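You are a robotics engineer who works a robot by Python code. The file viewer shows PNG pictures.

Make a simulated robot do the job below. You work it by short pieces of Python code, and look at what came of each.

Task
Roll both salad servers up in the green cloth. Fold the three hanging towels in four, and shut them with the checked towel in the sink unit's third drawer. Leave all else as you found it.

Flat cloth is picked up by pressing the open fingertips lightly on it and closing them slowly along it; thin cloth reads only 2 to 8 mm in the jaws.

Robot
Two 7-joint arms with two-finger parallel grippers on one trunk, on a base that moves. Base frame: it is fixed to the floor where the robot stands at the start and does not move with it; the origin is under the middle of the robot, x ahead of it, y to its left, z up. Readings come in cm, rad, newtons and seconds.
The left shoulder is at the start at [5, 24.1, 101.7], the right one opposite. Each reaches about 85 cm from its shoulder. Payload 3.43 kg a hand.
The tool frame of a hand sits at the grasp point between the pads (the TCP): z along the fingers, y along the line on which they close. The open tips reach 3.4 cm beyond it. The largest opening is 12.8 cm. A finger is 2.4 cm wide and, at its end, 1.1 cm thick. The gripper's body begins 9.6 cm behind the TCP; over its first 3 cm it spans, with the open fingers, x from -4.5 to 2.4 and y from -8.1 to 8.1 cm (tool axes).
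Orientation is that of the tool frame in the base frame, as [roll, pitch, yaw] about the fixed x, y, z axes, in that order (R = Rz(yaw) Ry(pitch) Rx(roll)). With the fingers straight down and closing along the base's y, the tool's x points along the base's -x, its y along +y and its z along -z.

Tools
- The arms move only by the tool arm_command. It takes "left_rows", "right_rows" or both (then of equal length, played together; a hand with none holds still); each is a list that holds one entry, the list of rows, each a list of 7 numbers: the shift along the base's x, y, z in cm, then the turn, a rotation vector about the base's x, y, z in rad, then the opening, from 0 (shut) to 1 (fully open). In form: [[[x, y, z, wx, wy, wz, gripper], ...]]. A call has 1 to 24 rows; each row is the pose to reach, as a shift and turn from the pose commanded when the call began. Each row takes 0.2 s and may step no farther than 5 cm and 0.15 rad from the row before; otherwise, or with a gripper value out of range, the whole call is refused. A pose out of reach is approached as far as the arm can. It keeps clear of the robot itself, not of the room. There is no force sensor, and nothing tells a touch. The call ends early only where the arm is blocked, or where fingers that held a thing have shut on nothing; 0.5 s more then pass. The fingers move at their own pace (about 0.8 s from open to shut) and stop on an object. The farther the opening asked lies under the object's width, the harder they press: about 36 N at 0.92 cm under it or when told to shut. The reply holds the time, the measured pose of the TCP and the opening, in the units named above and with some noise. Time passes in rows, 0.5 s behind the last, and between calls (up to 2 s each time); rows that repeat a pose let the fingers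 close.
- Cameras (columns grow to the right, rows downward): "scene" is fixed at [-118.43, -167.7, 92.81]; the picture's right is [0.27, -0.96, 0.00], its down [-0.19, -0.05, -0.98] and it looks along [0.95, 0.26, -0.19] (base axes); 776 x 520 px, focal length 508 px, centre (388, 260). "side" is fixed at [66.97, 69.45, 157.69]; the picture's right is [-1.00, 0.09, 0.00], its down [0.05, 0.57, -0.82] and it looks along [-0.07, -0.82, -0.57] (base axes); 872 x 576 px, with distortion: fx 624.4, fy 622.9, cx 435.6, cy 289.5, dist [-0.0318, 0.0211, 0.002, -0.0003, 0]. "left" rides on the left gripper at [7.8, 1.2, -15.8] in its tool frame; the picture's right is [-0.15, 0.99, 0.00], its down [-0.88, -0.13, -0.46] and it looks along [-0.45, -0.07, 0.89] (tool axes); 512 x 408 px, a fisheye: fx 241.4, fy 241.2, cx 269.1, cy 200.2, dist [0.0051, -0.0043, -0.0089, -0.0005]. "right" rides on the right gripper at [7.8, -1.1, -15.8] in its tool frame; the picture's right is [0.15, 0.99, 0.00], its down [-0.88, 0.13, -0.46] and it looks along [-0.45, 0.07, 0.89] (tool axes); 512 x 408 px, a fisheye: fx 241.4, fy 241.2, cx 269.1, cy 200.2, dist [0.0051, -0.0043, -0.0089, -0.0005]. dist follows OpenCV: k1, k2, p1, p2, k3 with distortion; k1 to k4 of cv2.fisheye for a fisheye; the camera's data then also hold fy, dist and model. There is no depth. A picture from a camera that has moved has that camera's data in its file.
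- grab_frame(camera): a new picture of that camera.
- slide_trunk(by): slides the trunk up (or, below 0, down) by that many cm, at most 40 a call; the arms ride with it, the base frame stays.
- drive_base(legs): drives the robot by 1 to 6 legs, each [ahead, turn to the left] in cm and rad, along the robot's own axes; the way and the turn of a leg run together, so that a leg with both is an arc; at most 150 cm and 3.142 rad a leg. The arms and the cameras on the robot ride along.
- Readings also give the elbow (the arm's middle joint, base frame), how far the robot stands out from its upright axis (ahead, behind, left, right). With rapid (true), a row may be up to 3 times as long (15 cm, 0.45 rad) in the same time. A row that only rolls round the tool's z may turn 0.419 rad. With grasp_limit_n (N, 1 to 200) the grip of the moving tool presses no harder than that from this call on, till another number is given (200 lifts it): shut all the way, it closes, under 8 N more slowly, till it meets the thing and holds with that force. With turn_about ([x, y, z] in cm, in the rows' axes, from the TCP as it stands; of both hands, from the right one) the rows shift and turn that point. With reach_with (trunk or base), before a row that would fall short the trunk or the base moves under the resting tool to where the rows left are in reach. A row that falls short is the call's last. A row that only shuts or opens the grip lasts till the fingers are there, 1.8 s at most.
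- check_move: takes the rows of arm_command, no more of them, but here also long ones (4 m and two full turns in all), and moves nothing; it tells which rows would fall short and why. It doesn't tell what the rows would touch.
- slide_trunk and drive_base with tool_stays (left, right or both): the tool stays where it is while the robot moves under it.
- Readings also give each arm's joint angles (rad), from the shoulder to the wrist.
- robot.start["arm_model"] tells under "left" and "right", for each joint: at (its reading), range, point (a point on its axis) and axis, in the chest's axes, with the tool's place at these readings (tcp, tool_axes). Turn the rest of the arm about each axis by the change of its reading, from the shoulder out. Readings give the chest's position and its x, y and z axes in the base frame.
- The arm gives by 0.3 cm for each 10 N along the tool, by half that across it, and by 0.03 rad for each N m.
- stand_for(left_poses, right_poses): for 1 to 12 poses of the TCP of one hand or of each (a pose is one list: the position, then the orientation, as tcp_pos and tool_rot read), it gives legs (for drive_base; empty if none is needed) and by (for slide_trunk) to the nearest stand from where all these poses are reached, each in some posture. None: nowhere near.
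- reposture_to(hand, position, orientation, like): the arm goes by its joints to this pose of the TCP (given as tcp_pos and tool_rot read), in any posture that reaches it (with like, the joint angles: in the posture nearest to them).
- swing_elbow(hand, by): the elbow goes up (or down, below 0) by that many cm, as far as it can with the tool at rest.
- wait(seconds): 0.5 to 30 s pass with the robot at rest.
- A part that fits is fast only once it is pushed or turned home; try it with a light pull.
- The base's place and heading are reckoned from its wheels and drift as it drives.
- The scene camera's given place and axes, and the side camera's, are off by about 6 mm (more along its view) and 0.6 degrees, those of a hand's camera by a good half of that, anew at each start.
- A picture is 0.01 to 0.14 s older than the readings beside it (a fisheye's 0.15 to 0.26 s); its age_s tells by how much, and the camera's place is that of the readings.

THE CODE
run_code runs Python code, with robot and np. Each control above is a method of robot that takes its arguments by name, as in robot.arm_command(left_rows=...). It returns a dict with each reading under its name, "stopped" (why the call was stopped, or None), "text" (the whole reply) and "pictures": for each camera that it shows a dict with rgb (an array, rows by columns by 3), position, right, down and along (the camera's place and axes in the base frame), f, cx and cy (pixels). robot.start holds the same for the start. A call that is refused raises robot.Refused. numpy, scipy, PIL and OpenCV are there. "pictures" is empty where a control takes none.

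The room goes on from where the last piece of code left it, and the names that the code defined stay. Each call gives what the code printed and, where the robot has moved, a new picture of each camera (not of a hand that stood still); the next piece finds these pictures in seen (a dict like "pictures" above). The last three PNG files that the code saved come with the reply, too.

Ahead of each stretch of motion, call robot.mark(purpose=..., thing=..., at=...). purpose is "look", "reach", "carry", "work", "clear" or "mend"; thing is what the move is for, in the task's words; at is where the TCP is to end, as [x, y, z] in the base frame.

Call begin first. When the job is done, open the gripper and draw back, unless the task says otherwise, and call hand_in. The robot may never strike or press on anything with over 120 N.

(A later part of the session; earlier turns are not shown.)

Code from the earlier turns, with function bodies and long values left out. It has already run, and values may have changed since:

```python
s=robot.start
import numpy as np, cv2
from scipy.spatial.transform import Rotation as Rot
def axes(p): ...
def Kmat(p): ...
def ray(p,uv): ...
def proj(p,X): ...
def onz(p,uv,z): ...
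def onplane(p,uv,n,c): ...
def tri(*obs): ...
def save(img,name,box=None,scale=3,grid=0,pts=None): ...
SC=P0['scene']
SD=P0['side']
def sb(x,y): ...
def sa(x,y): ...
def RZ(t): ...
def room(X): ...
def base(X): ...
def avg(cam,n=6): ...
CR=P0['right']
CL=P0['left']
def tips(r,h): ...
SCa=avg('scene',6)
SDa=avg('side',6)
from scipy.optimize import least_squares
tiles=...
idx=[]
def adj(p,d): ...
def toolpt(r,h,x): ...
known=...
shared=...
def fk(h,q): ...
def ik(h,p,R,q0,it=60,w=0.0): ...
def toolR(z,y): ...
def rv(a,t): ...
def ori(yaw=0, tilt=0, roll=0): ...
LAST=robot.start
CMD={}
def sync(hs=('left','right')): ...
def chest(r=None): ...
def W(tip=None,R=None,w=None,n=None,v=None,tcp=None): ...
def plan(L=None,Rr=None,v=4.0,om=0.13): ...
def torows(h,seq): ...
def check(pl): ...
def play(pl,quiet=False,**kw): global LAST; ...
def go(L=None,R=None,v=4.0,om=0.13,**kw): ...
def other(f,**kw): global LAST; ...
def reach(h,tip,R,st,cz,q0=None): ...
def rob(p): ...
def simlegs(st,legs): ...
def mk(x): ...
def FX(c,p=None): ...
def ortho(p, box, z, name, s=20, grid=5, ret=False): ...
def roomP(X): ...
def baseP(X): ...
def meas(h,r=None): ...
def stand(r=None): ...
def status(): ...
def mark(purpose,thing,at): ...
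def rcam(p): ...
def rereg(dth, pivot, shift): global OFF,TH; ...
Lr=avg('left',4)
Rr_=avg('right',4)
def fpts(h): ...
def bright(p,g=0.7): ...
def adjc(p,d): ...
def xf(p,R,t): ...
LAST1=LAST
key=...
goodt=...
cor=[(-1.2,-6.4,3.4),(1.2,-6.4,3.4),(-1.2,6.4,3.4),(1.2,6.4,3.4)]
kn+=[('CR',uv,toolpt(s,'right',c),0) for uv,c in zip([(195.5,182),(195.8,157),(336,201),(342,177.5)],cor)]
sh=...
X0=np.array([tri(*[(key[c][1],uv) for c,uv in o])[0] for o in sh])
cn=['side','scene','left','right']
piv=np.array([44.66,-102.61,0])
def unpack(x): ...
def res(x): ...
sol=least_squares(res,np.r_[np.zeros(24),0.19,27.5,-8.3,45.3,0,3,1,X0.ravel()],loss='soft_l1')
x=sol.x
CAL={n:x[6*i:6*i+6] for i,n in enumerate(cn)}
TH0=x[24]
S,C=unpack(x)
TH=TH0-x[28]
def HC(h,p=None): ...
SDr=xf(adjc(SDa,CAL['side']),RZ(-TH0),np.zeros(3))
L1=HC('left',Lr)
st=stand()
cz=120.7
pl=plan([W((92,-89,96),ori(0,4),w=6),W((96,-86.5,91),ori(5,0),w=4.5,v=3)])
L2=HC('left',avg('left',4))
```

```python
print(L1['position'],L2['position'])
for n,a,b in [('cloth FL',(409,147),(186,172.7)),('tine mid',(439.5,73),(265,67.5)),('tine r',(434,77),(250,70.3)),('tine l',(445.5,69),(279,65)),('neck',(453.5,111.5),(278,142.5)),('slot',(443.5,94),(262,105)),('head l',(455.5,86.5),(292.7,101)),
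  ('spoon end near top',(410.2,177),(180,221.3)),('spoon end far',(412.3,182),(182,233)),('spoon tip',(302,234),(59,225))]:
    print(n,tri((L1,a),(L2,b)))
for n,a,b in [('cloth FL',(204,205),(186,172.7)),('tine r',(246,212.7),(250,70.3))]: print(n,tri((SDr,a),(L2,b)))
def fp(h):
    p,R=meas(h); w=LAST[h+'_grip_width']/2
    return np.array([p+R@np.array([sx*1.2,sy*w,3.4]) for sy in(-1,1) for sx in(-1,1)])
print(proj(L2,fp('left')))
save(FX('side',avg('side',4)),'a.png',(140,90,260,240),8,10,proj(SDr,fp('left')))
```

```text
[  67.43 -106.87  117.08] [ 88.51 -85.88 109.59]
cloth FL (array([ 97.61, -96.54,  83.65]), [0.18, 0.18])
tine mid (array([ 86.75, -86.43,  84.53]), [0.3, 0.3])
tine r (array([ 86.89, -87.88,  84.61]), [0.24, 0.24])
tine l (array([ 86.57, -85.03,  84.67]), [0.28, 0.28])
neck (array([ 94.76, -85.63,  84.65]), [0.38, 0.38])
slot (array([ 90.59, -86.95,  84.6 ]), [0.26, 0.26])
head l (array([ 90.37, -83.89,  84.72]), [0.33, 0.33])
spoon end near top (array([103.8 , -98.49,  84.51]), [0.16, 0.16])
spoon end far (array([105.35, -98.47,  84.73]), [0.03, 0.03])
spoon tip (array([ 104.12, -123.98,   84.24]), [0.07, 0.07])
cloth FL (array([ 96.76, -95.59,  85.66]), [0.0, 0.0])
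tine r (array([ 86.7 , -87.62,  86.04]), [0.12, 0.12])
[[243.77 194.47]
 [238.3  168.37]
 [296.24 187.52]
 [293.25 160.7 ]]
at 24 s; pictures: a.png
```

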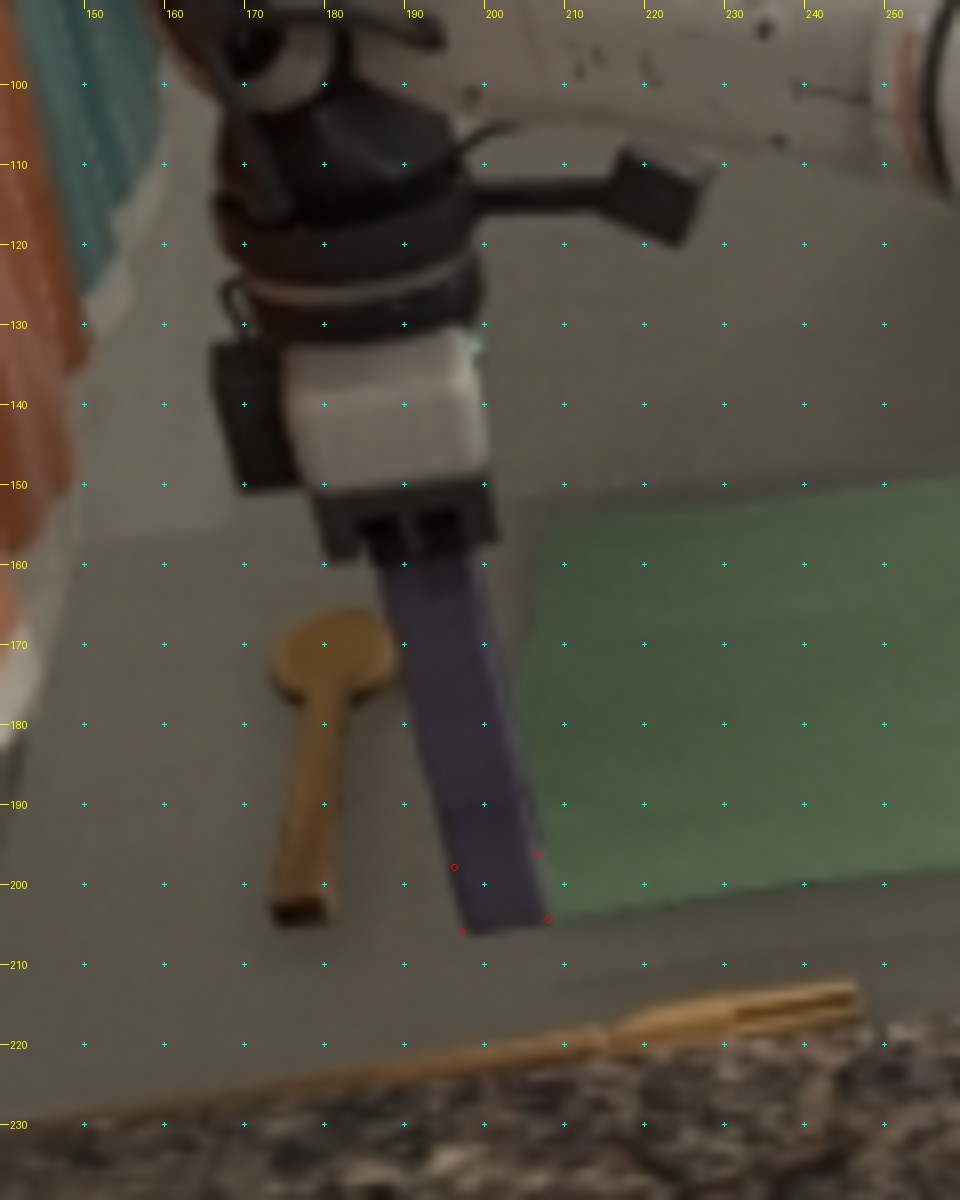

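```python
RAW2=avg('left',4); LAST2=LAST
key['L2']=('left',RAW2,1)
sh=shared+[[('L1',(86,101)),('R1',(364.5,84)),('SC',(412.8,184)),('SD',(342,141))],[('L1',(107.5,127)),('R1',(369,124)),('SC',(414,181)),('SD',(322,141))],
 [('L1',(128,119.5)),('R1',(395.5,130.5)),('SD',(316,145))],[('L1',(409,147)),('SD',(204,205)),('L2',(186,172.7))],[('L1',(253.7,232)),('SD',(207,153))],
 [('L1',(410.2,177)),('SD',(180,201.5)),('SC',(345,176)),('L2',(180,221.3))],[('L1',(302,234)),('R1',(414,253)),('SD',(182,166)),('SC',(395,176.3)),('L2',(59,225))],
 [('L1',(439.5,73)),('L2',(265,67.5))],[('L1',(434,77)),('L2',(250,70.3)),('SD',(246,212.7))],[('L1',(445.5,69)),('L2',(279,65))],[('L1',(453.5,111.5)),('L2',(278,142.5))],[('L1',(455.5,86.5)),('L2',(292.7,101))]]
kn2=kn+[('SD',(203,205.8),toolpt(LAST2,'left',(0,2.95,3.4)),1)]+[('L2',uv,toolpt(LAST2,'left',c),1) for uv,c in zip([(243.3,193.5),(238,169.5),(294.3,161)],[(-1.2,-2.25,3.4),(1.2,-2.25,3.4),(1.2,2.25,3.4)])]
kn_old=kn; kn=kn2
X0=np.array([tri(*[(key[c][1],uv) for c,uv in o])[0] for o in sh])
sol=least_squares(res,np.r_[x[:31],X0.ravel()],loss='soft_l1'); x2=sol.x
print(np.round(x2[:24].reshape(4,6),4).tolist(),x2[24:31].round(4).tolist()); print(res(x2))
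print((x2[31:].reshape(-1,3)@RZ(x2[24]))[[0,2]+list(range(13,len(sh)))])
```

```text
[[0.0324, 0.1059, -0.9357, -0.0027, -0.0022, -0.0088], [-0.0902, -0.4824, 0.0538, 0.0004, -0.0089, 0.0076], [-0.0918, 0.1091, 0.4313, -0.0003, 0.0072, -0.0017], [-0.0076, 0.0584, 0.0862, 0.0012, 0.0031, 0.0008]] [0.1929, 27.1336, -8.2207, 45.2542, 0.0161, 2.832, 0.4936]
[ 0.47 -0.6  -1.23  0.79 -0.08 -0.01 -0.33 -0.07 -1.53 -0.18  0.05 -0.6  -0.05 -0.71 -0.48  0.38  0.47 -0.1  -0.    0.14 -0.14 -0.89  1.76 -0.4   0.55  0.98
 -0.65  0.38 -0.12  0.46 -1.06 -0.19 -0.31  0.37 -1.73  0.47  0.72  0.1  -0.16 -0.19  0.55 -0.07 -0.04  0.01  0.27 -1.72  0.92  0.63 -0.48  0.43 -0.37 -0.55
  0.35 -0.46 -0.6  -0.48  3.49  0.55  2.66 -2.02 -2.49  2.09 -1.93  0.02 -0.02  0.46  0.73 -0.38 -1.2   0.11  0.04 -0.4  -0.1  -0.32  1.9   1.03  2.1  -1.3
 -1.57  0.45 -0.11  0.68  0.02 -0.32  0.04 -0.21 -0.    0.1  -0.59  2.62 -0.18 -0.75 -0.13  0.27 -0.03 -0.09 -0.41  1.84 -0.07 -0.39 -0.03  0.13 -0.07  0.74
 -0.12 -0.94  0.22 -0.07  0.1  -0.07  0.17 -0.38  0.14 -0.21 -0.05  0.02 -0.02  0.01  0.14 -0.61  0.2  -0.27  0.54 -0.28  0.21 -0.38 -0.21  0.18 -0.06  0.12
 -0.3   0.6  -0.29  0.26  0.55 -1.01 -0.34  0.25  0.53 -0.79  0.11 -0.71  0.46 -0.27  0.08 -0.13  1.17  0.12 -0.04 -1.34  0.42 -0.36 -0.34  0.43  0.87 -0.66
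  1.14 -0.1  -0.34  2.57 -0.94 -0.16  0.18  1.3   1.26  1.18  1.53 -0.16 -1.11  1.48 -0.41  0.09 -1.91 -0.31  0.49  0.69  0.63 -1.4   0.12  0.79  1.28  1.09
 -1.21  0.25  0.48 -1.23 -0.35  0.41  1.38  0.07 -0.57  0.    0.5   1.83  0.48 -0.97 -0.32  0.36  0.44 -2.34 -0.38  0.48  0.57 -1.48 -0.38  0.41  0.08  0.26
 -1.17 -0.33 -0.28 -1.1  -0.23 -1.21  0.07  0.06 -1.11  0.95 -0.38  0.45  0.9  -0.06  1.51 -0.36 -0.03  0.24  0.18  0.26  0.64  0.17]
[[ 106.55 -130.35  123.84]
 [  54.58  -76.57   90.33]
 [  56.06 -134.43   84.  ]
 [  62.33 -134.9    84.64]
 [  64.45 -130.76   84.93]
 [  97.27  -96.98   84.5 ]
 [  96.8  -131.81   84.97]
 [ 103.13  -98.87   85.62]
 [ 103.84 -124.25   84.9 ]
 [  86.58  -86.94   84.96]
 [  86.75  -88.43   85.33]
 [  86.41  -85.55   85.1 ]
 [  94.51  -86.1    85.08]
 [  90.19  -84.39   85.16]]
at 24 s; pictures: none, as the robot has not moved
```

```python
kn=kn_old
go([W((96.6,-85.25,86.5),ori(5.7,0),v=2.3),W((96.6,-85.25,84.3),v=0.75)])
L3=HC('left',avg('left',3)); save(bright(L3,.8),'a.png',(100,20,380,280),4.5,10)
```

```text
left tip [ 96.55 -85.2   85.  ] err [-0.06  0.05  0.7 ] rot err [0.001, -0.002, -0.001] w 4.51 q [ 1.12  1.09 -1.14  1.07  1.38 -1.49  0.55] elbow [ 69. -74. 114.]
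right tip [  55.37 -147.31  101.1 ] err [-0.1  -0.02  0.04] rot err [0.001, -0.003, 0.001] w 12.79 q [ 1.33  0.88 -1.08  2.22  1.32 -1.81  1.23] elbow [  27. -163.  117.]
t 25.0 stand [26.988, -108.991, -0.5] chest z 120.77 out [55.0, 28.0, 61.0, 54.0] stopped None
at 25 s; pictures: scene, left, side, a.png
```

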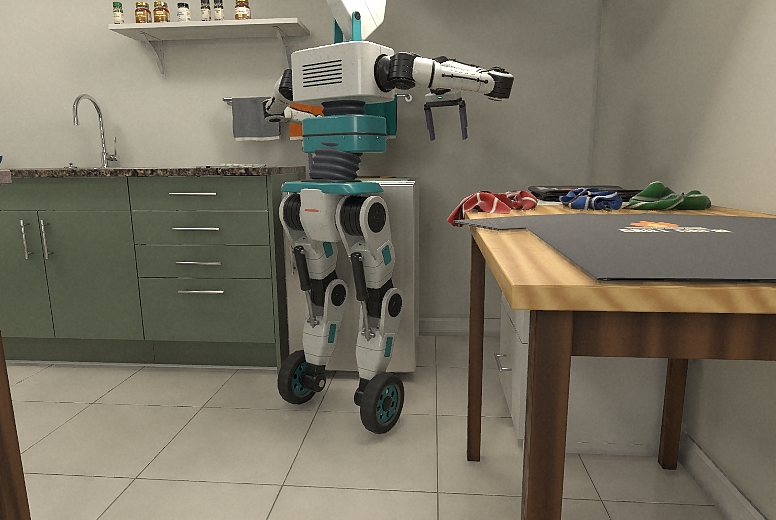

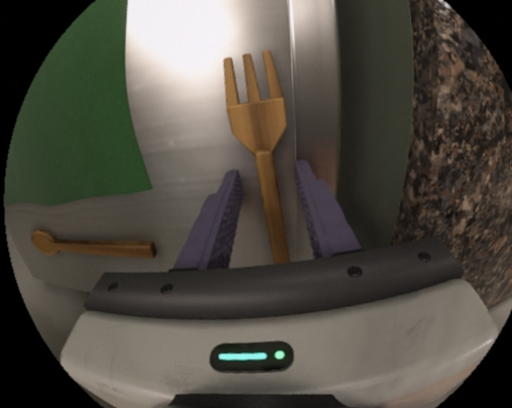

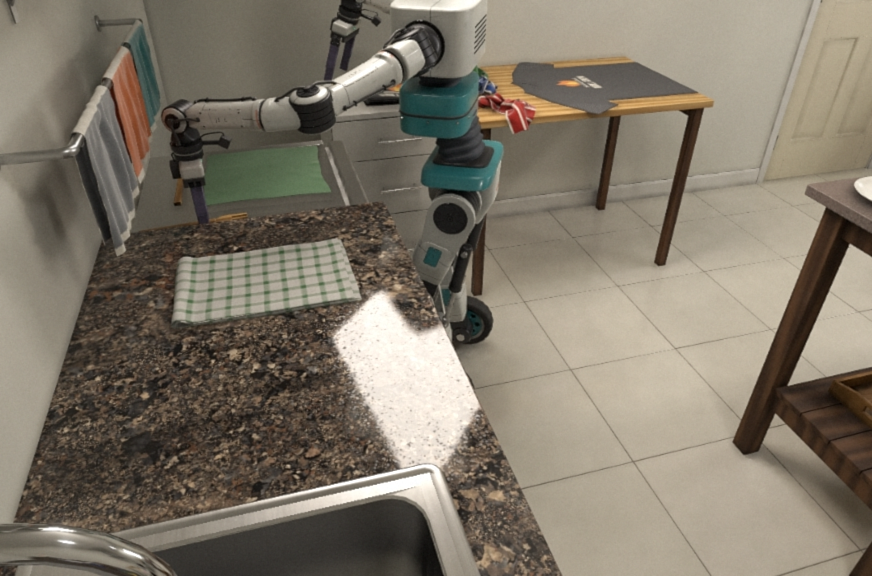

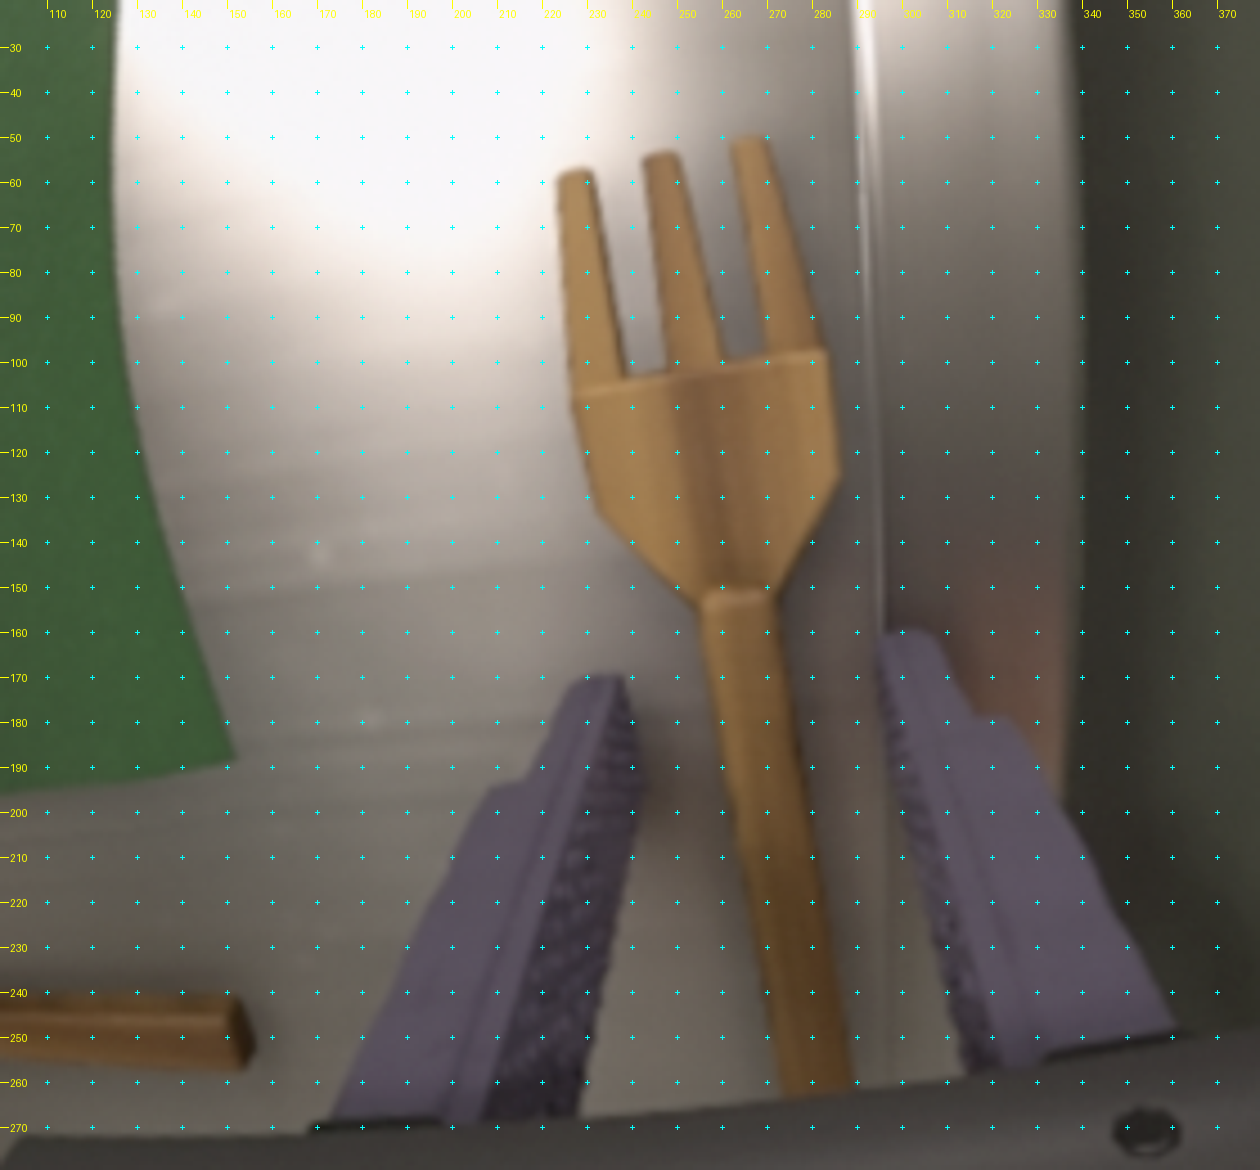

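```python
RAW3=avg('left',3); LAST3=LAST; key['L3']=('left',RAW3,1)
sh=shared+[[('L1',(86,101)),('R1',(364.5,84)),('SC',(412.8,184)),('SD',(342,141))],[('L1',(107.5,127)),('R1',(369,124)),('SC',(414,181)),('SD',(322,141))],
 [('L1',(128,119.5)),('R1',(395.5,130.5)),('SD',(316,145))],[('L1',(409,147)),('SD',(204,205)),('L2',(186,172.7)),('L3',(152,188.7))],[('L1',(253.7,232)),('SD',(207,153))],
 [('L1',(410.2,177)),('SD',(180,201.5)),('SC',(345,176)),('L2',(180,221.3)),('L3',(150,245))],[('L1',(302,234)),('R1',(414,253)),('SD',(182,166)),('SC',(395,176.3)),('L2',(59,225))],
 [('L1',(439.5,73)),('L2',(265,67.5)),('L3',(246.5,53.5))],[('L1',(434,77)),('L2',(250,70.3)),('SD',(246,212.7)),('L3',(227.3,57.3))],[('L1',(445.5,69)),('L2',(279,65)),('L3',(266,49.7))],[('L1',(453.5,111.5)),('L2',(278,142.5)),('L3',(263.5,152.5))],[('L1',(455.5,86.5)),('L2',(292.7,101)),('L3',(283,97.7))]]
kn=[k for k in kn_old if k[0] not in('CL','CR')]+[('SD',(203,205.8),toolpt(LAST2,'left',(0,2.95,3.4)),1)]
fing=[('CL',uv,s,'left',c) for uv,c in zip([(197.8,199.8),(191.5,177.2),(344.3,180.3),(343.3,155.7)],cor)]+[('CR',uv,s,'right',c) for uv,c in zip([(195.5,182),(195.8,157),(336,201),(342,177.5)],cor)]
fing+=[('CL',uv,s,'left',c) for uv,c in zip([(243.3,193.5),(238,169.5),(294.3,161)],[(-1.2,-2.25,3.4),(1.2,-2.25,3.4),(1.2,2.25,3.4)])]
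X0=np.array([tri(*[(key[c][1],uv) for c,uv in o])[0] for o in sh])
def res2(y,freef,freeL1):
    x=y[8:]; S,C=unpack(x); th,u0,v0,T=x[24:28]; Xs=x[31:].reshape(-1,3); r=[]
    for k in C:
        if key[k][0]=='left': C[k]['f']=C[k]['f']*(1+y[0]); C[k]['fy']=C[k]['fy']*(1+y[0])
    for k in('L1','R1'): C[k]=xf(C[k],RZ(y[1]),piv-RZ(y[1])@piv+np.r_[y[2:4],0])
    r+=[y[0]/(0.02 if freef else 1e-5),y[1]/(0.02 if freeL1 else 1e-5),y[2]/(1 if freeL1 else 1e-4),y[3]/(1 if freeL1 else 1e-4),y[4]/.15,y[5]/.15,y[6]/.15,y[7]]
    for c,uv,(i,j) in goodt: r+=list((proj(C[c],RZ(th)@np.array([u0+i*T,v0+j*T,0]))-uv)/0.5)
    for c,uv,X,si in kn: r+=list((proj(C[c],S[si][0]@X+S[si][1])-uv)/0.7)
    for c,uv,rr,h,cc in fing: r+=list((proj(C[c],toolpt(rr,h,(cc[0]+np.sign(cc[0])*y[4],cc[1]+np.sign(cc[1])*y[5],cc[2]+y[6])))-uv)/0.7)
    for o,X in zip(sh,Xs):
        for c,uv in o: r+=list((proj(C[c],X)-uv)/0.7)
    for i in(15,16,17): r.append((Xs[i,2]-85.12)/0.07)
    for i in range(4):
        k=1 if i<2 else .6
        r+=list(x[6*i:6*i+3]/(np.array([.4,.4,.8])*k))+list(x[6*i+3:6*i+6]/(0.008*k))
    return np.array(r)
SOL={}
for ff,fl in[(0,0),(1,0),(0,1)]:
    so=least_squares(res2,np.r_[np.zeros(8),x[:31],X0.ravel()],loss='soft_l1',args=(ff,fl),x_scale='jac'); y=so.x; SOL[ff,fl]=y
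    print(ff,fl,so.cost,y[:8].round(4).tolist(),np.round(y[8:32].reshape(4,6),4).tolist(),y[32:39].round(4).tolist())
    print((y[39:].reshape(-1,3)@RZ(y[32]))[13:].T)
print(res2(SOL[0,0],0,0))
```

```text
0 0 49.6636076279581 [-0.0, 0.0, -0.0, 0.0, -0.0241, 0.209, -0.0068, -0.0] [[-0.1136, 0.1385, -1.1653, -0.0017, -0.001, -0.0079], [-0.0293, -0.5672, -0.4465, 0.0002, -0.0081, 0.0079], [-0.1191, 0.1436, 0.0422, -0.001, 0.0083, 0.0006], [-0.023, 0.0808, -0.414, 0.0001, 0.0032, 0.0015]] [0.1921, 27.0769, -8.0713, 45.3895, 0.0164, 2.9388, 0.2001]
[[  56.03   62.31   64.44   97.18   96.89  103.27  103.84   86.53   86.71   86.35   94.41   90.11]
 [-134.53 -135.01 -130.85  -97.08 -132.    -98.99 -124.35  -87.2   -88.63  -85.76  -86.35  -84.66]
 [  84.2    84.85   85.13   85.11   85.12   85.81   85.17   85.54   85.68   85.64   85.69   85.75]]
1 0 49.4492512856433 [-0.0023, 0.0, -0.0, 0.0, -0.0266, 0.2011, -0.0083, -0.0] [[-0.117, 0.1464, -1.17, -0.0016, -0.001, -0.008], [-0.0108, -0.579, -0.47, 0.0001, -0.0081, 0.0079], [-0.1146, 0.1279, 0.1429, -0.0015, 0.0083, 0.0008], [-0.0229, 0.088, -0.4026, 0.0004, 0.0032, 0.0015]] [0.1923, 27.0468, -8.0707, 45.3947, 0.0165, 2.9436, 0.1829]
[[  56.     62.29   64.42   97.17   96.88  103.26  103.81   86.54   86.71   86.36   94.39   90.12]
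 [-134.56 -135.03 -130.87  -97.08 -132.03  -99.01 -124.39  -87.22  -88.65  -85.79  -86.37  -84.69]
 [  84.2    84.84   85.13   85.11   85.12   85.79   85.18   85.52   85.67   85.62   85.7    85.75]]
0 1 30.558074094429134 [0.0, 0.0066, 0.2621, 0.448, -0.0506, 0.1127, -0.0589, 0.0] [[0.0322, 0.0803, -0.7886, -0.0021, -0.0014, -0.0056], [-0.2905, -0.1694, -0.135, 0.0022, -0.0075, 0.0075], [0.0473, 0.1048, 0.4832, -0.0022, 0.0017, 0.0009], [0.022, 0.0746, -0.1932, -0.0003, 0.0012, 0.0016]] [0.1903, 27.275, -8.3073, 45.2419, 0.0088, 2.4576, 0.3218]
[[  56.24   62.52   64.64   97.03   96.85  102.92  103.46   86.65   86.8    86.48   94.31   90.16]
 [-133.97 -134.43 -130.25  -97.03 -131.35  -98.9  -123.84  -87.2   -88.61  -85.81  -86.45  -84.77]
 [  84.13   84.76   85.12   85.12   85.12   85.94   85.39   85.65   85.74   85.74   85.91   85.89]]
[-0.    0.03 -0.    0.   -0.16  1.39 -0.05 -0.    0.6  -0.57 -0.96  0.72 -0.11 -0.01 -0.86 -0.23 -1.82 -0.35  0.02 -0.79  0.19 -0.93 -1.04  0.44  0.33 -0.05
  0.33  0.18  0.19 -0.76  1.44 -0.21 -0.08  1.07 -0.05  0.31 -0.2   0.64 -1.06  0.12 -0.81  0.44 -2.57  0.31  0.84  0.41 -0.09  0.11  0.54  0.21 -0.12  0.27
  0.12 -1.41  0.67  1.08 -0.43  0.39 -0.86  0.15  0.47  0.06 -0.57  0.07 -0.2   0.03  2.04  0.15  1.47 -1.02 -1.22  0.84 -0.64  0.22 -0.67 -0.34 -0.03  0.4
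 -0.01 -0.55  0.83  0.43 -0.57  0.57 -0.25 -0.29  1.5   0.54 -0.1   0.66  0.02 -0.31  0.06 -0.35 -0.01  0.17 -0.61  3.18 -0.19 -0.78 -0.2   0.41 -0.04 -0.14
 -0.42  2.21 -0.07 -0.41  0.06 -0.16 -0.11  0.41  0.08 -0.75  0.22 -0.08  0.1  -0.07  0.27 -0.66  0.21 -0.34 -0.    0.   -0.    0.    0.19 -1.07  0.28 -0.4
  0.6  -0.3   0.23 -0.42 -0.13  0.11 -0.04  0.07 -0.07  0.12 -0.07  0.06  0.67 -1.28 -0.53  0.31  0.25 -1.22  0.13 -0.85  0.66 -0.35 -0.05 -0.21  0.99 -0.23
 -0.11 -1.63  0.79 -0.55 -0.67  0.37  0.92 -0.8   1.95  0.44 -0.13  0.47 -1.08  0.14  0.23 -0.46  0.15  1.21  1.12  1.4   1.1  -0.24 -1.82  1.46 -0.52 -0.16
 -0.32  0.27 -0.56 -0.56  0.45  0.46  0.45 -2.04  0.26  0.4   1.18  0.71 -0.76  0.42  0.5  -0.62 -1.45 -0.18  0.45  0.34  0.69  0.21 -0.82 -0.32  0.85  0.54
  0.28  0.29  0.54 -0.67 -0.64 -0.39  0.19  0.54  0.46 -2.02 -1.18  0.16  0.32  0.21  0.54 -0.96 -1.32 -0.09  0.38  0.32  0.15 -0.17  0.02 -0.28  0.35 -1.46
 -0.21 -0.12 -0.99 -0.07 -1.42 -0.56  0.02 -1.01  0.99 -0.5   0.6   0.09 -0.2   1.74  0.13 -0.1   0.34 -0.86  0.02  0.66  0.31]
at 25 s; pictures: none, as the robot has not moved
```

```python
y=SOL[0,1]; x=y[8:]; CAL={n:x[6*i:6*i+6] for i,n in enumerate(cn)}; TH0=x[24]; S,C=unpack(x)
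cb={h:(baseP(CMD[h][0]),RZ(TH)@CMD[h][1]) for h in CMD}
TH=TH0-x[28]; OFF=S[1][1]@RZ(TH0)
for h in CMD: CMD[h]=(roomP(cb[h][0]),RZ(TH).T@cb[h][1])
SDr=xf(adjc(SDa,CAL['side']),RZ(-TH0),np.zeros(3)); SCr=xf(adjc(SCa,CAL['scene']),RZ(-TH0),np.zeros(3))
def tip(h): return CMD[h][0]+3.4*CMD[h][1][:,2]
L3=HC('left',RAW3); print(tip('left'),onz(L3,(263.5,152.5),85.9),onz(L3,(281,262),85.9),onz(L3,(246.5,53.5),85.7))
L2=HC('left',RAW2); ortho(L2,(80,118,-130,-78),85.9,'a.png',26)
t=tip('left')
go([W((t[0],t[1],85.12),n=1),W(w=0,n=1)],grasp_limit_n=20)
```

```text
[ 96.79 -86.32  84.3 ] [ 94.29 -86.45  85.9 ] [105.41 -85.46  85.9 ] [ 86.65 -87.21  85.7 ]
left tip [ 96.78 -86.28  85.15] err [0.01 0.04 0.03] rot err [-0.001, 0.002, -0.001] w 1.39 q [ 1.12  1.09 -1.13  1.08  1.38 -1.5   0.55] elbow [ 69. -75. 115.]
right tip [  55.07 -147.93  101.06] err [0.03 0.02 0.01] rot err [0.0, 0.0, 0.0] w 12.79 q [ 1.34  0.88 -1.08  2.22  1.33 -1.81  1.23] elbow [  27. -163.  117.]
t 27.1 stand [26.942, -109.371, -0.51] chest z 120.74 out [55.0, 28.0, 61.0, 54.0] stopped None
at 27 s; pictures: scene, left, side, a.png
```

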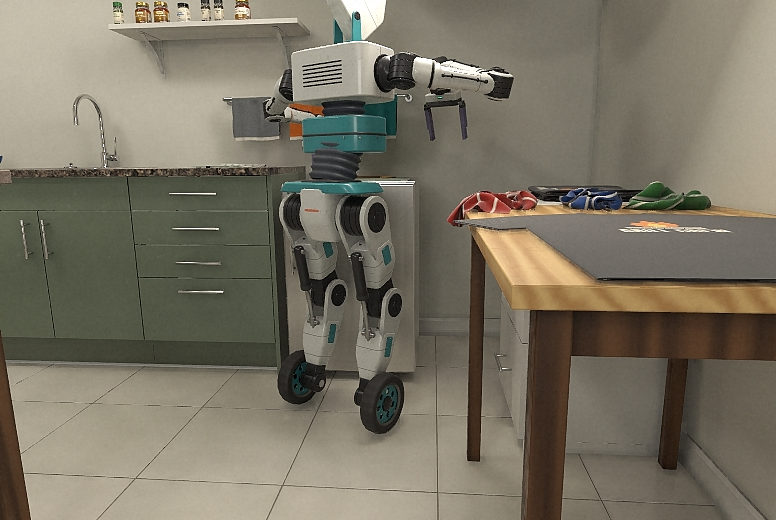

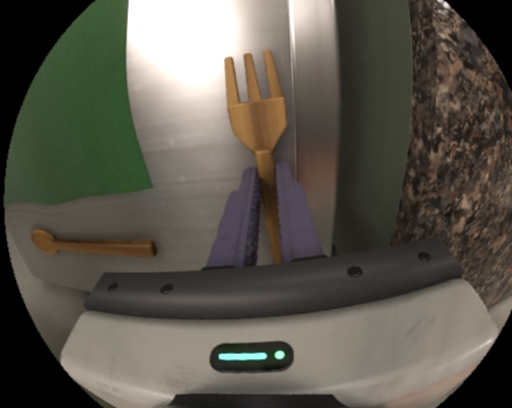

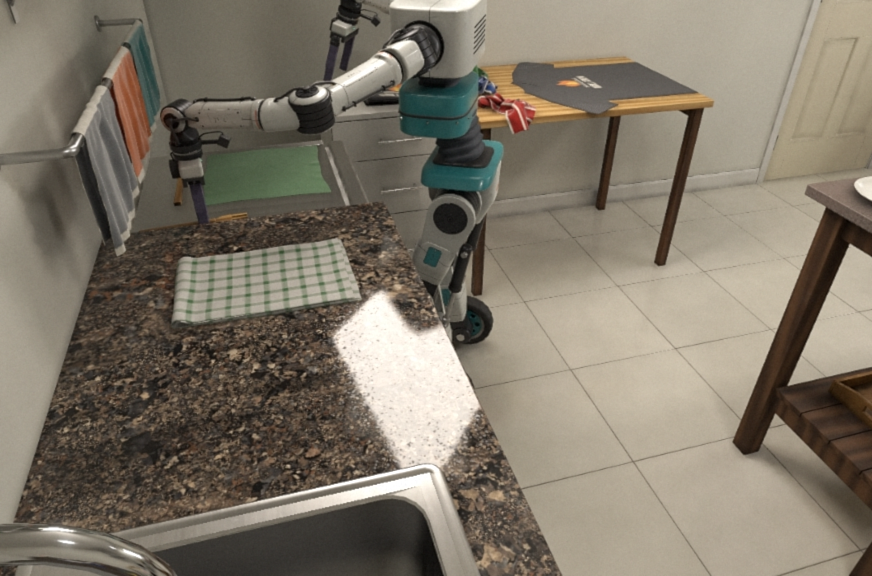

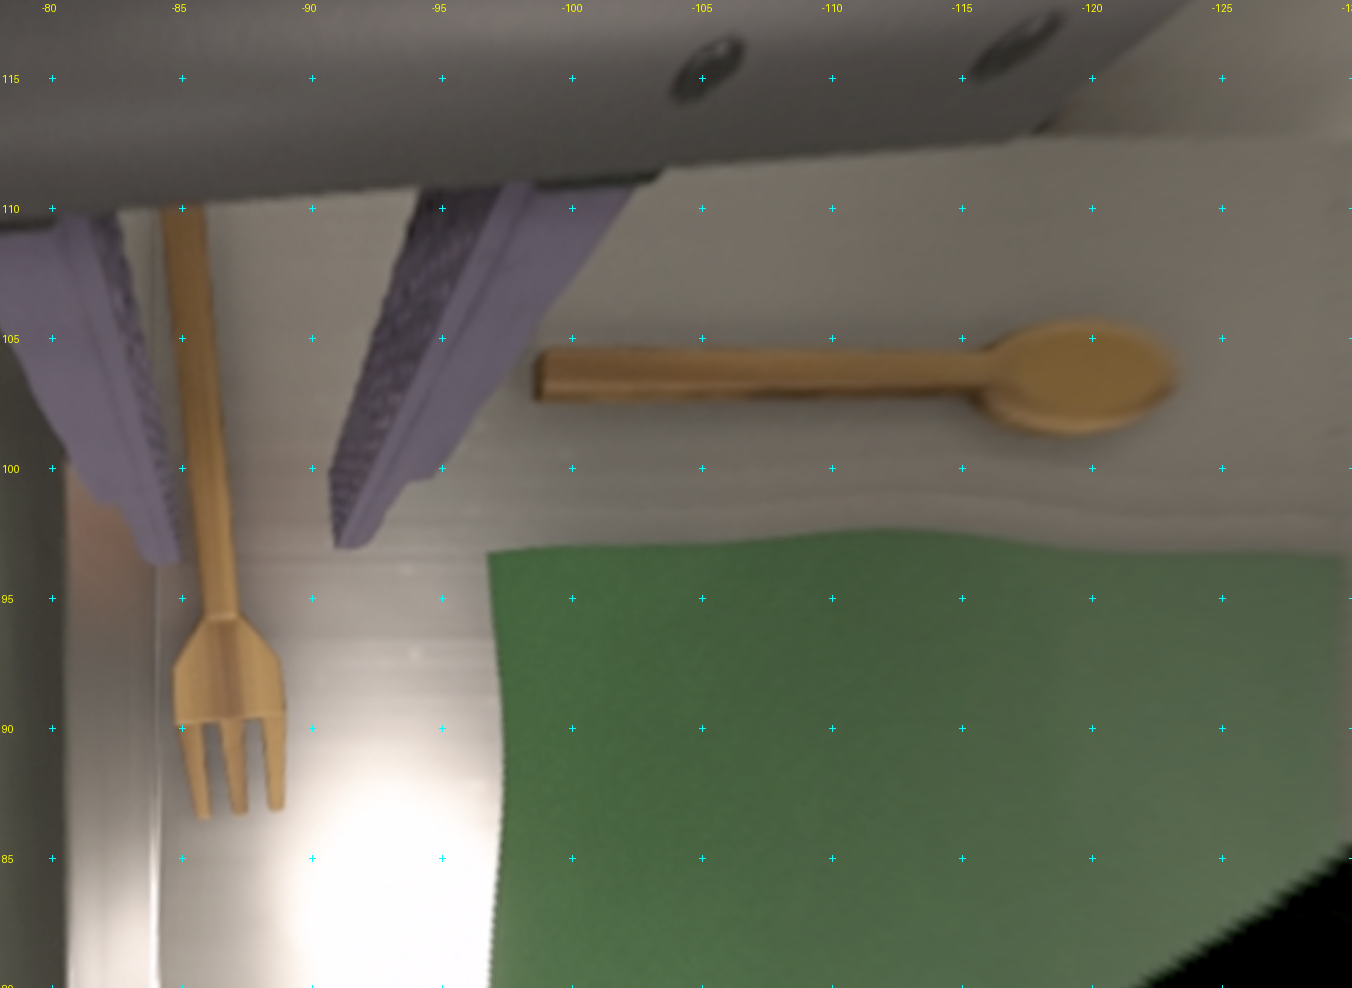

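```python
mark('carry','salad fork',(81.6,-119.7,88.8))
pl=plan([W((96,-87,89),ori(5,0),v=2),W((92,-93,91.5),ori(-35,0)),W((85,-108,91.5),ori(-115,0)),W((81.6,-119.3,88.5),ori(-176,0)),W((81.6,-119.7,85.42),ori(-180,0),v=1.1)],om=0.145)
check(pl); play(pl)
ortho(HC('left'),(56,104,-138,-92),85.4,'a.png',24)
```

```text
29 rows: left hand would fall short: row 22, 23, 24 (row 22: joint 6, 7 at its end (1 is at the shoulder); short by 0.4 cm and 1.292 rad; another posture of the arm reaches the last pose; with reach_with the robot looks for a place from which the rows are in reach)
left tip [  81.6  -119.68   85.45] err [0.02 0.02 0.03] rot err [0.002, 0.004, 0.001] w 1.39 q [ 1.27  0.55 -1.37  1.42  1.32 -1.57 -1.78] elbow [ 73. -91. 113.]
right tip [  55.07 -147.94  101.07] err [0.03 0.01 0.01] rot err [-0.001, -0.002, 0.0] w 12.79 q [ 1.33  0.88 -1.08  2.22  1.32 -1.81  1.23] elbow [  27. -163.  117.]
t 33.8 stand [26.942, -109.371, -0.51] chest z 120.76 out [62.0, 28.0, 46.0, 54.0] stopped None
at 34 s; pictures: scene, left, side, a.png
```

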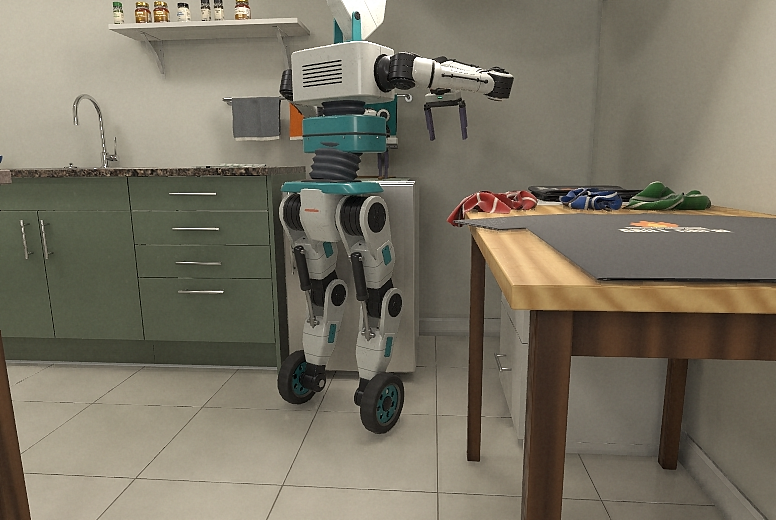

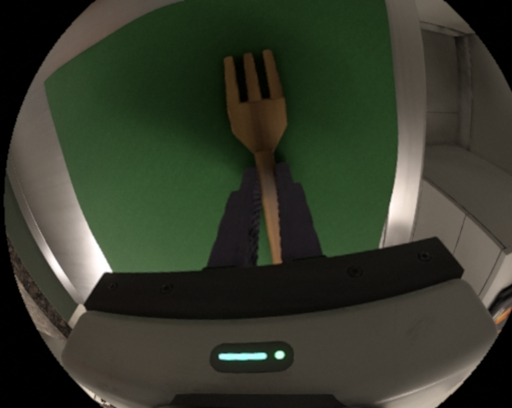

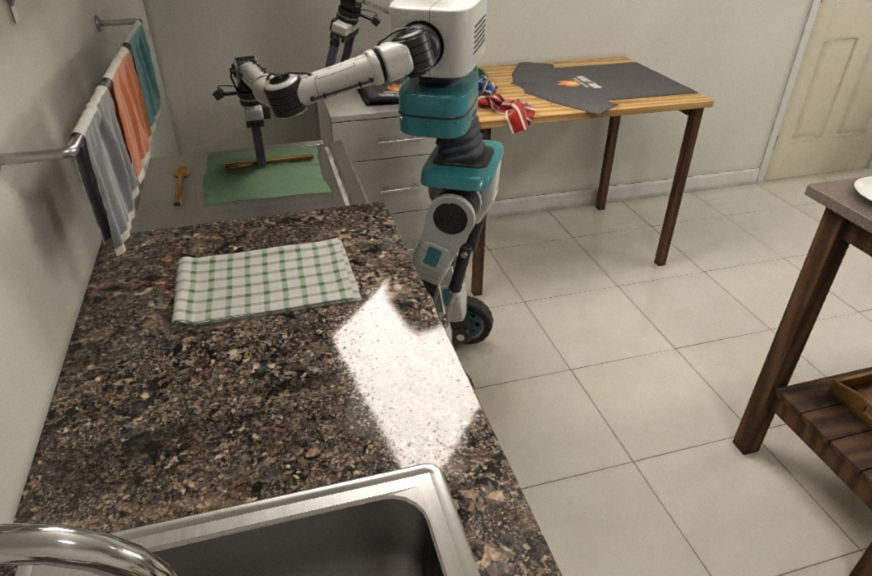

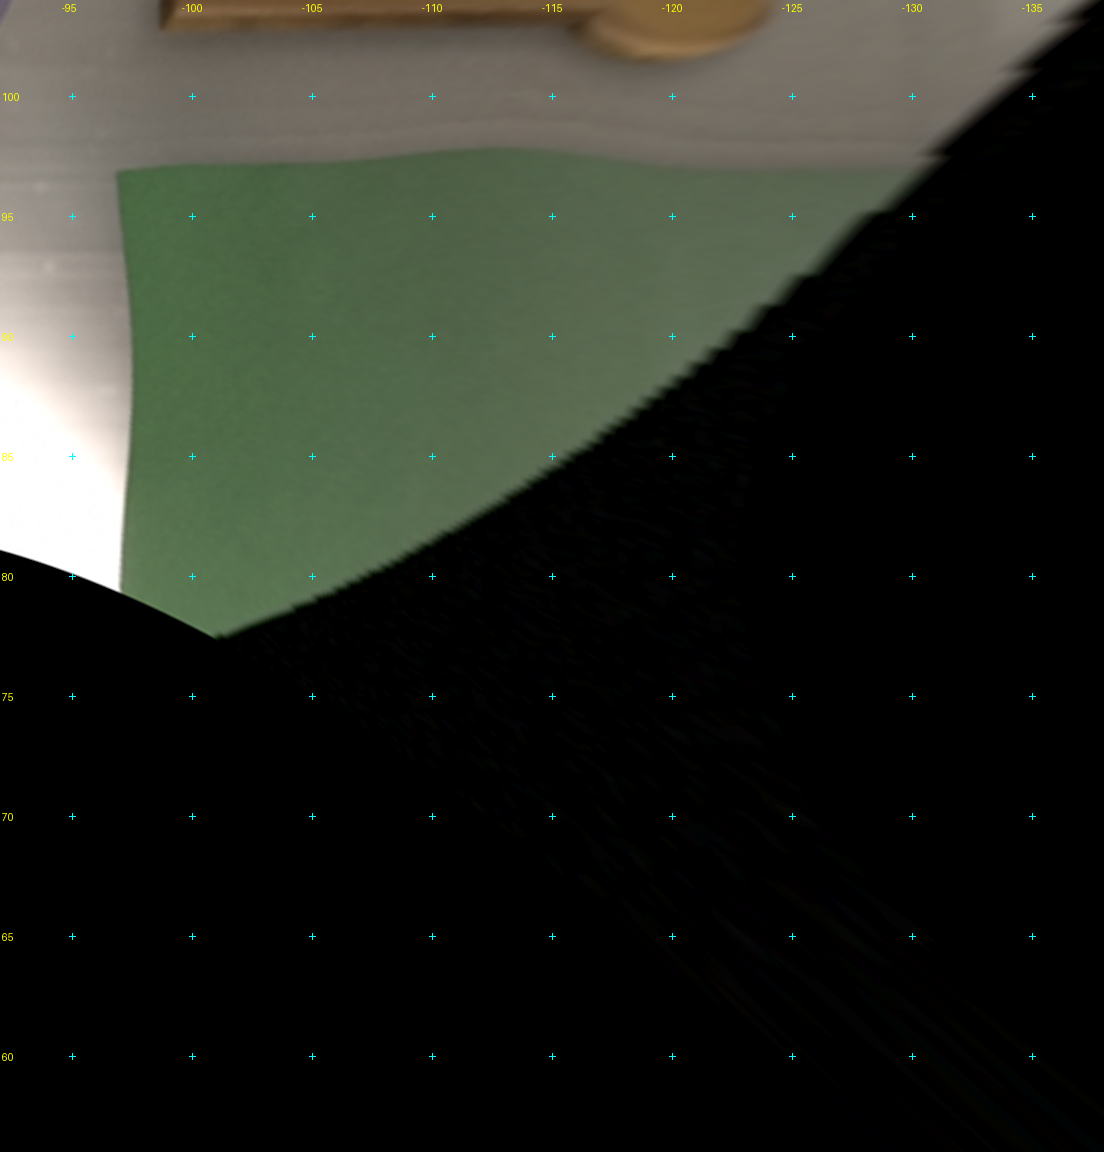

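```python
def torows(h,seq):
    c,Rc=CMD[h]; out=[]; prev=np.zeros(3)
    for p,R,g in seq:
        r=Rot.from_matrix(R@Rc.T).as_rotvec(); a=np.linalg.norm(r)
        ax=r/a if a>1e-6 else (prev/np.linalg.norm(prev) if np.linalg.norm(prev)>0 else np.array([1.,0,0]))
        r=min([ax*(a+2*np.pi*k) for k in(-2,-1,0,1,2)],key=lambda z:np.linalg.norm(z-prev)); prev=r
        out.append([float(a) for a in np.r_[base(p-c),base(r),min(1,max(0,g))]])
    return [out]
def ok(pl):
    t=check(pl)['text']
    if 'every row is in reach' not in t or 'short' in t: raise RuntimeError('not in reach')
    return pl
def G(h,n=2): return HC(h,avg(h,n))
def GF(c,n=3): return FX(c,avg(c,n))
save(GF('side'),'a.png',(190,120,350,220),8,10)
pl=plan([W((81.6,-119.7,89.5),v=2),W((88,-115,92),ori(-125,20),w=4.5),W((100.3,-110,89),ori(-70,46))],om=0.14); check(pl)
mark('clear','salad fork',(81.6,-119.7,93))
go([W(w=3.2,n=1)],quiet=True)
mark('reach','salad spoon',(103.2,-109.8,88.3))
play(ok(plan([W((81.6,-119.7,89.5),v=2),W((88,-115,92),ori(-125,20),w=4.5),W((100.3,-110,89),ori(-70,46))],om=0.14)))
L4=G('left'); ortho(L4,(76,116,-135,-92),85.9,'b.png',26)
```

```text
19 rows: every row is in reach
19 rows: every row is in reach
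left tip [ 100.27 -109.93   89.07] err [-0.04  0.07  0.07] rot err [-0.001, 0.001, 0.004] w 4.49 q [ 0.88  1.02 -0.92  1.24  1.78 -0.87 -0.81] elbow [ 68. -76. 110.]
right tip [  55.07 -147.95  101.05] err [0.03 0.   0.  ] rot err [0.0, 0.0, 0.0] w 12.79 q [ 1.34  0.88 -1.08  2.22  1.33 -1.81  1.23] elbow [  27. -163.  117.]
t 38.7 stand [26.942, -109.371, -0.51] chest z 120.73 out [67.0, 28.0, 56.0, 54.0] stopped None
at 39 s; pictures: scene, left, side, a.png, b.png
```

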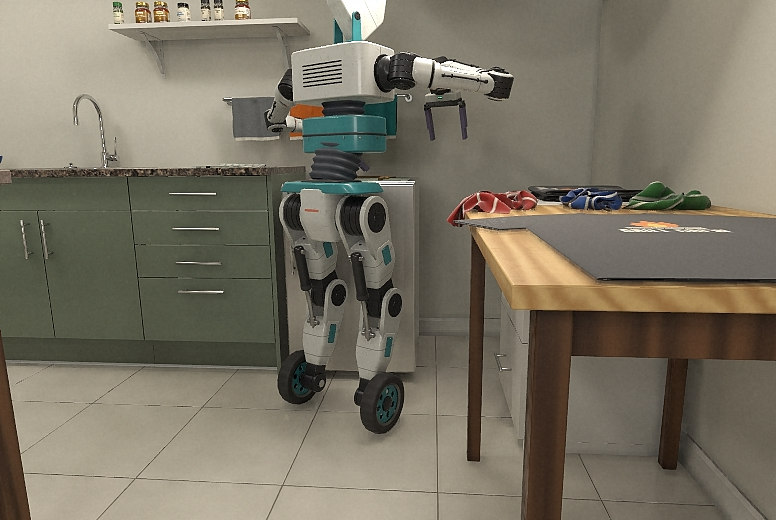

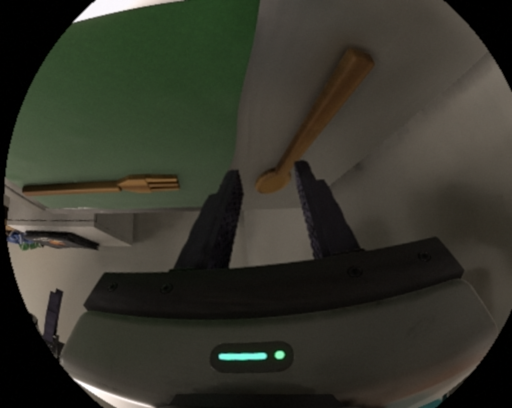

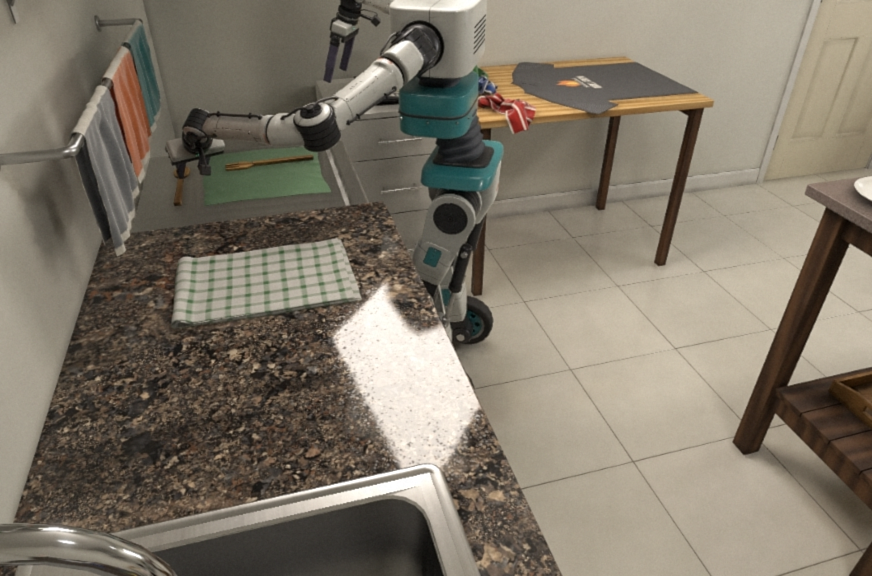

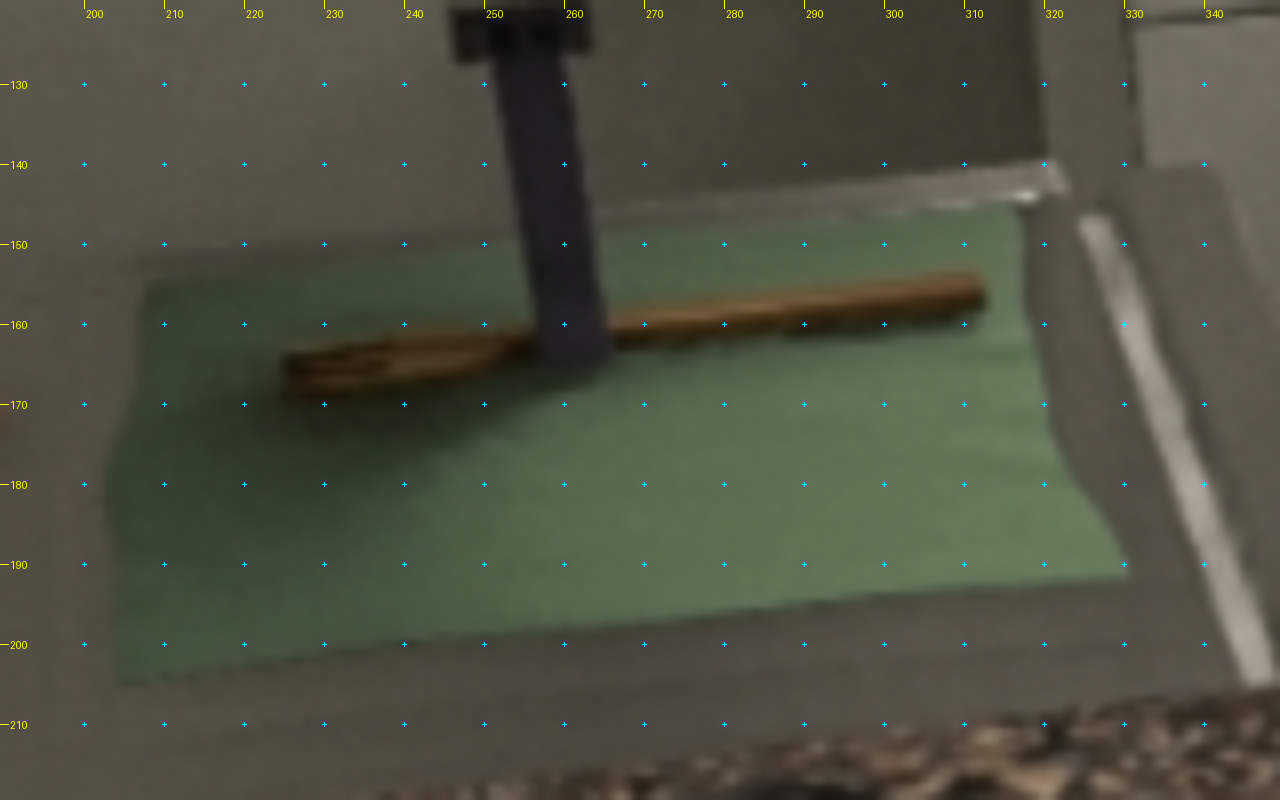

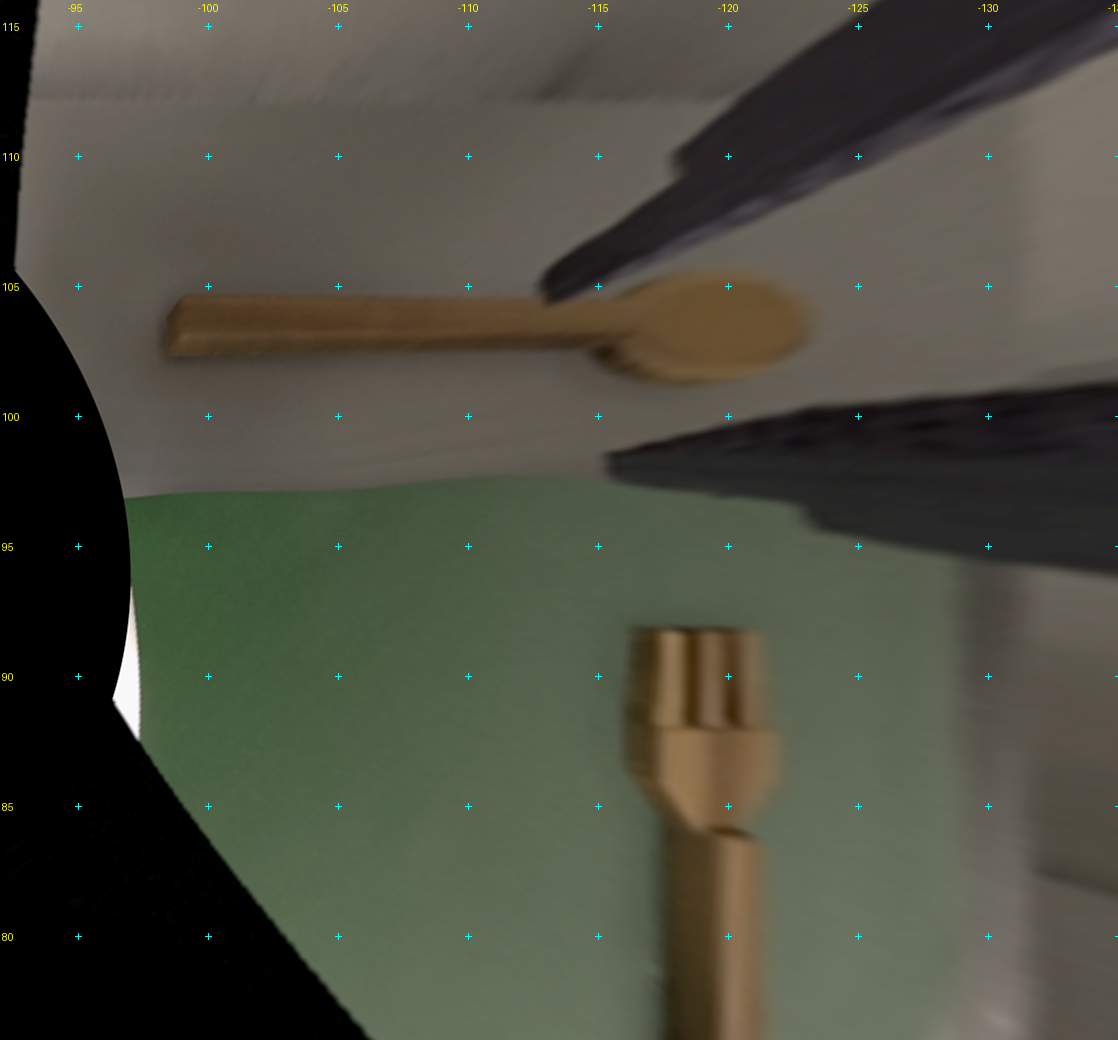

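```python
go([W((103.9,-111.9,87.8),v=2),W((104.03,-112.1,85.98),v=1),W(w=0,n=1)],grasp_limit_n=20)
L5=G('left'); ortho(L5,(76,116,-135,-92),85.9,'b.png',26)
```

```text
left tip [ 104.   -112.02   85.94] err [-0.03  0.08 -0.04] rot err [-0.0, 0.0, -0.001] w 1.44 q [ 0.95  0.81 -0.9   0.92  1.78 -0.92 -0.98] elbow [ 70. -81. 109.]
right tip [  55.07 -147.94  101.06] err [0.03 0.01 0.01] rot err [0.0, 0.0, 0.0] w 12.79 q [ 1.34  0.88 -1.08  2.22  1.33 -1.81  1.23] elbow [  27. -163.  117.]
t 41.8 stand [26.942, -109.371, -0.51] chest z 120.73 out [70.0, 28.0, 54.0, 54.0] stopped None
at 42 s; pictures: scene, left, side, b.png
```

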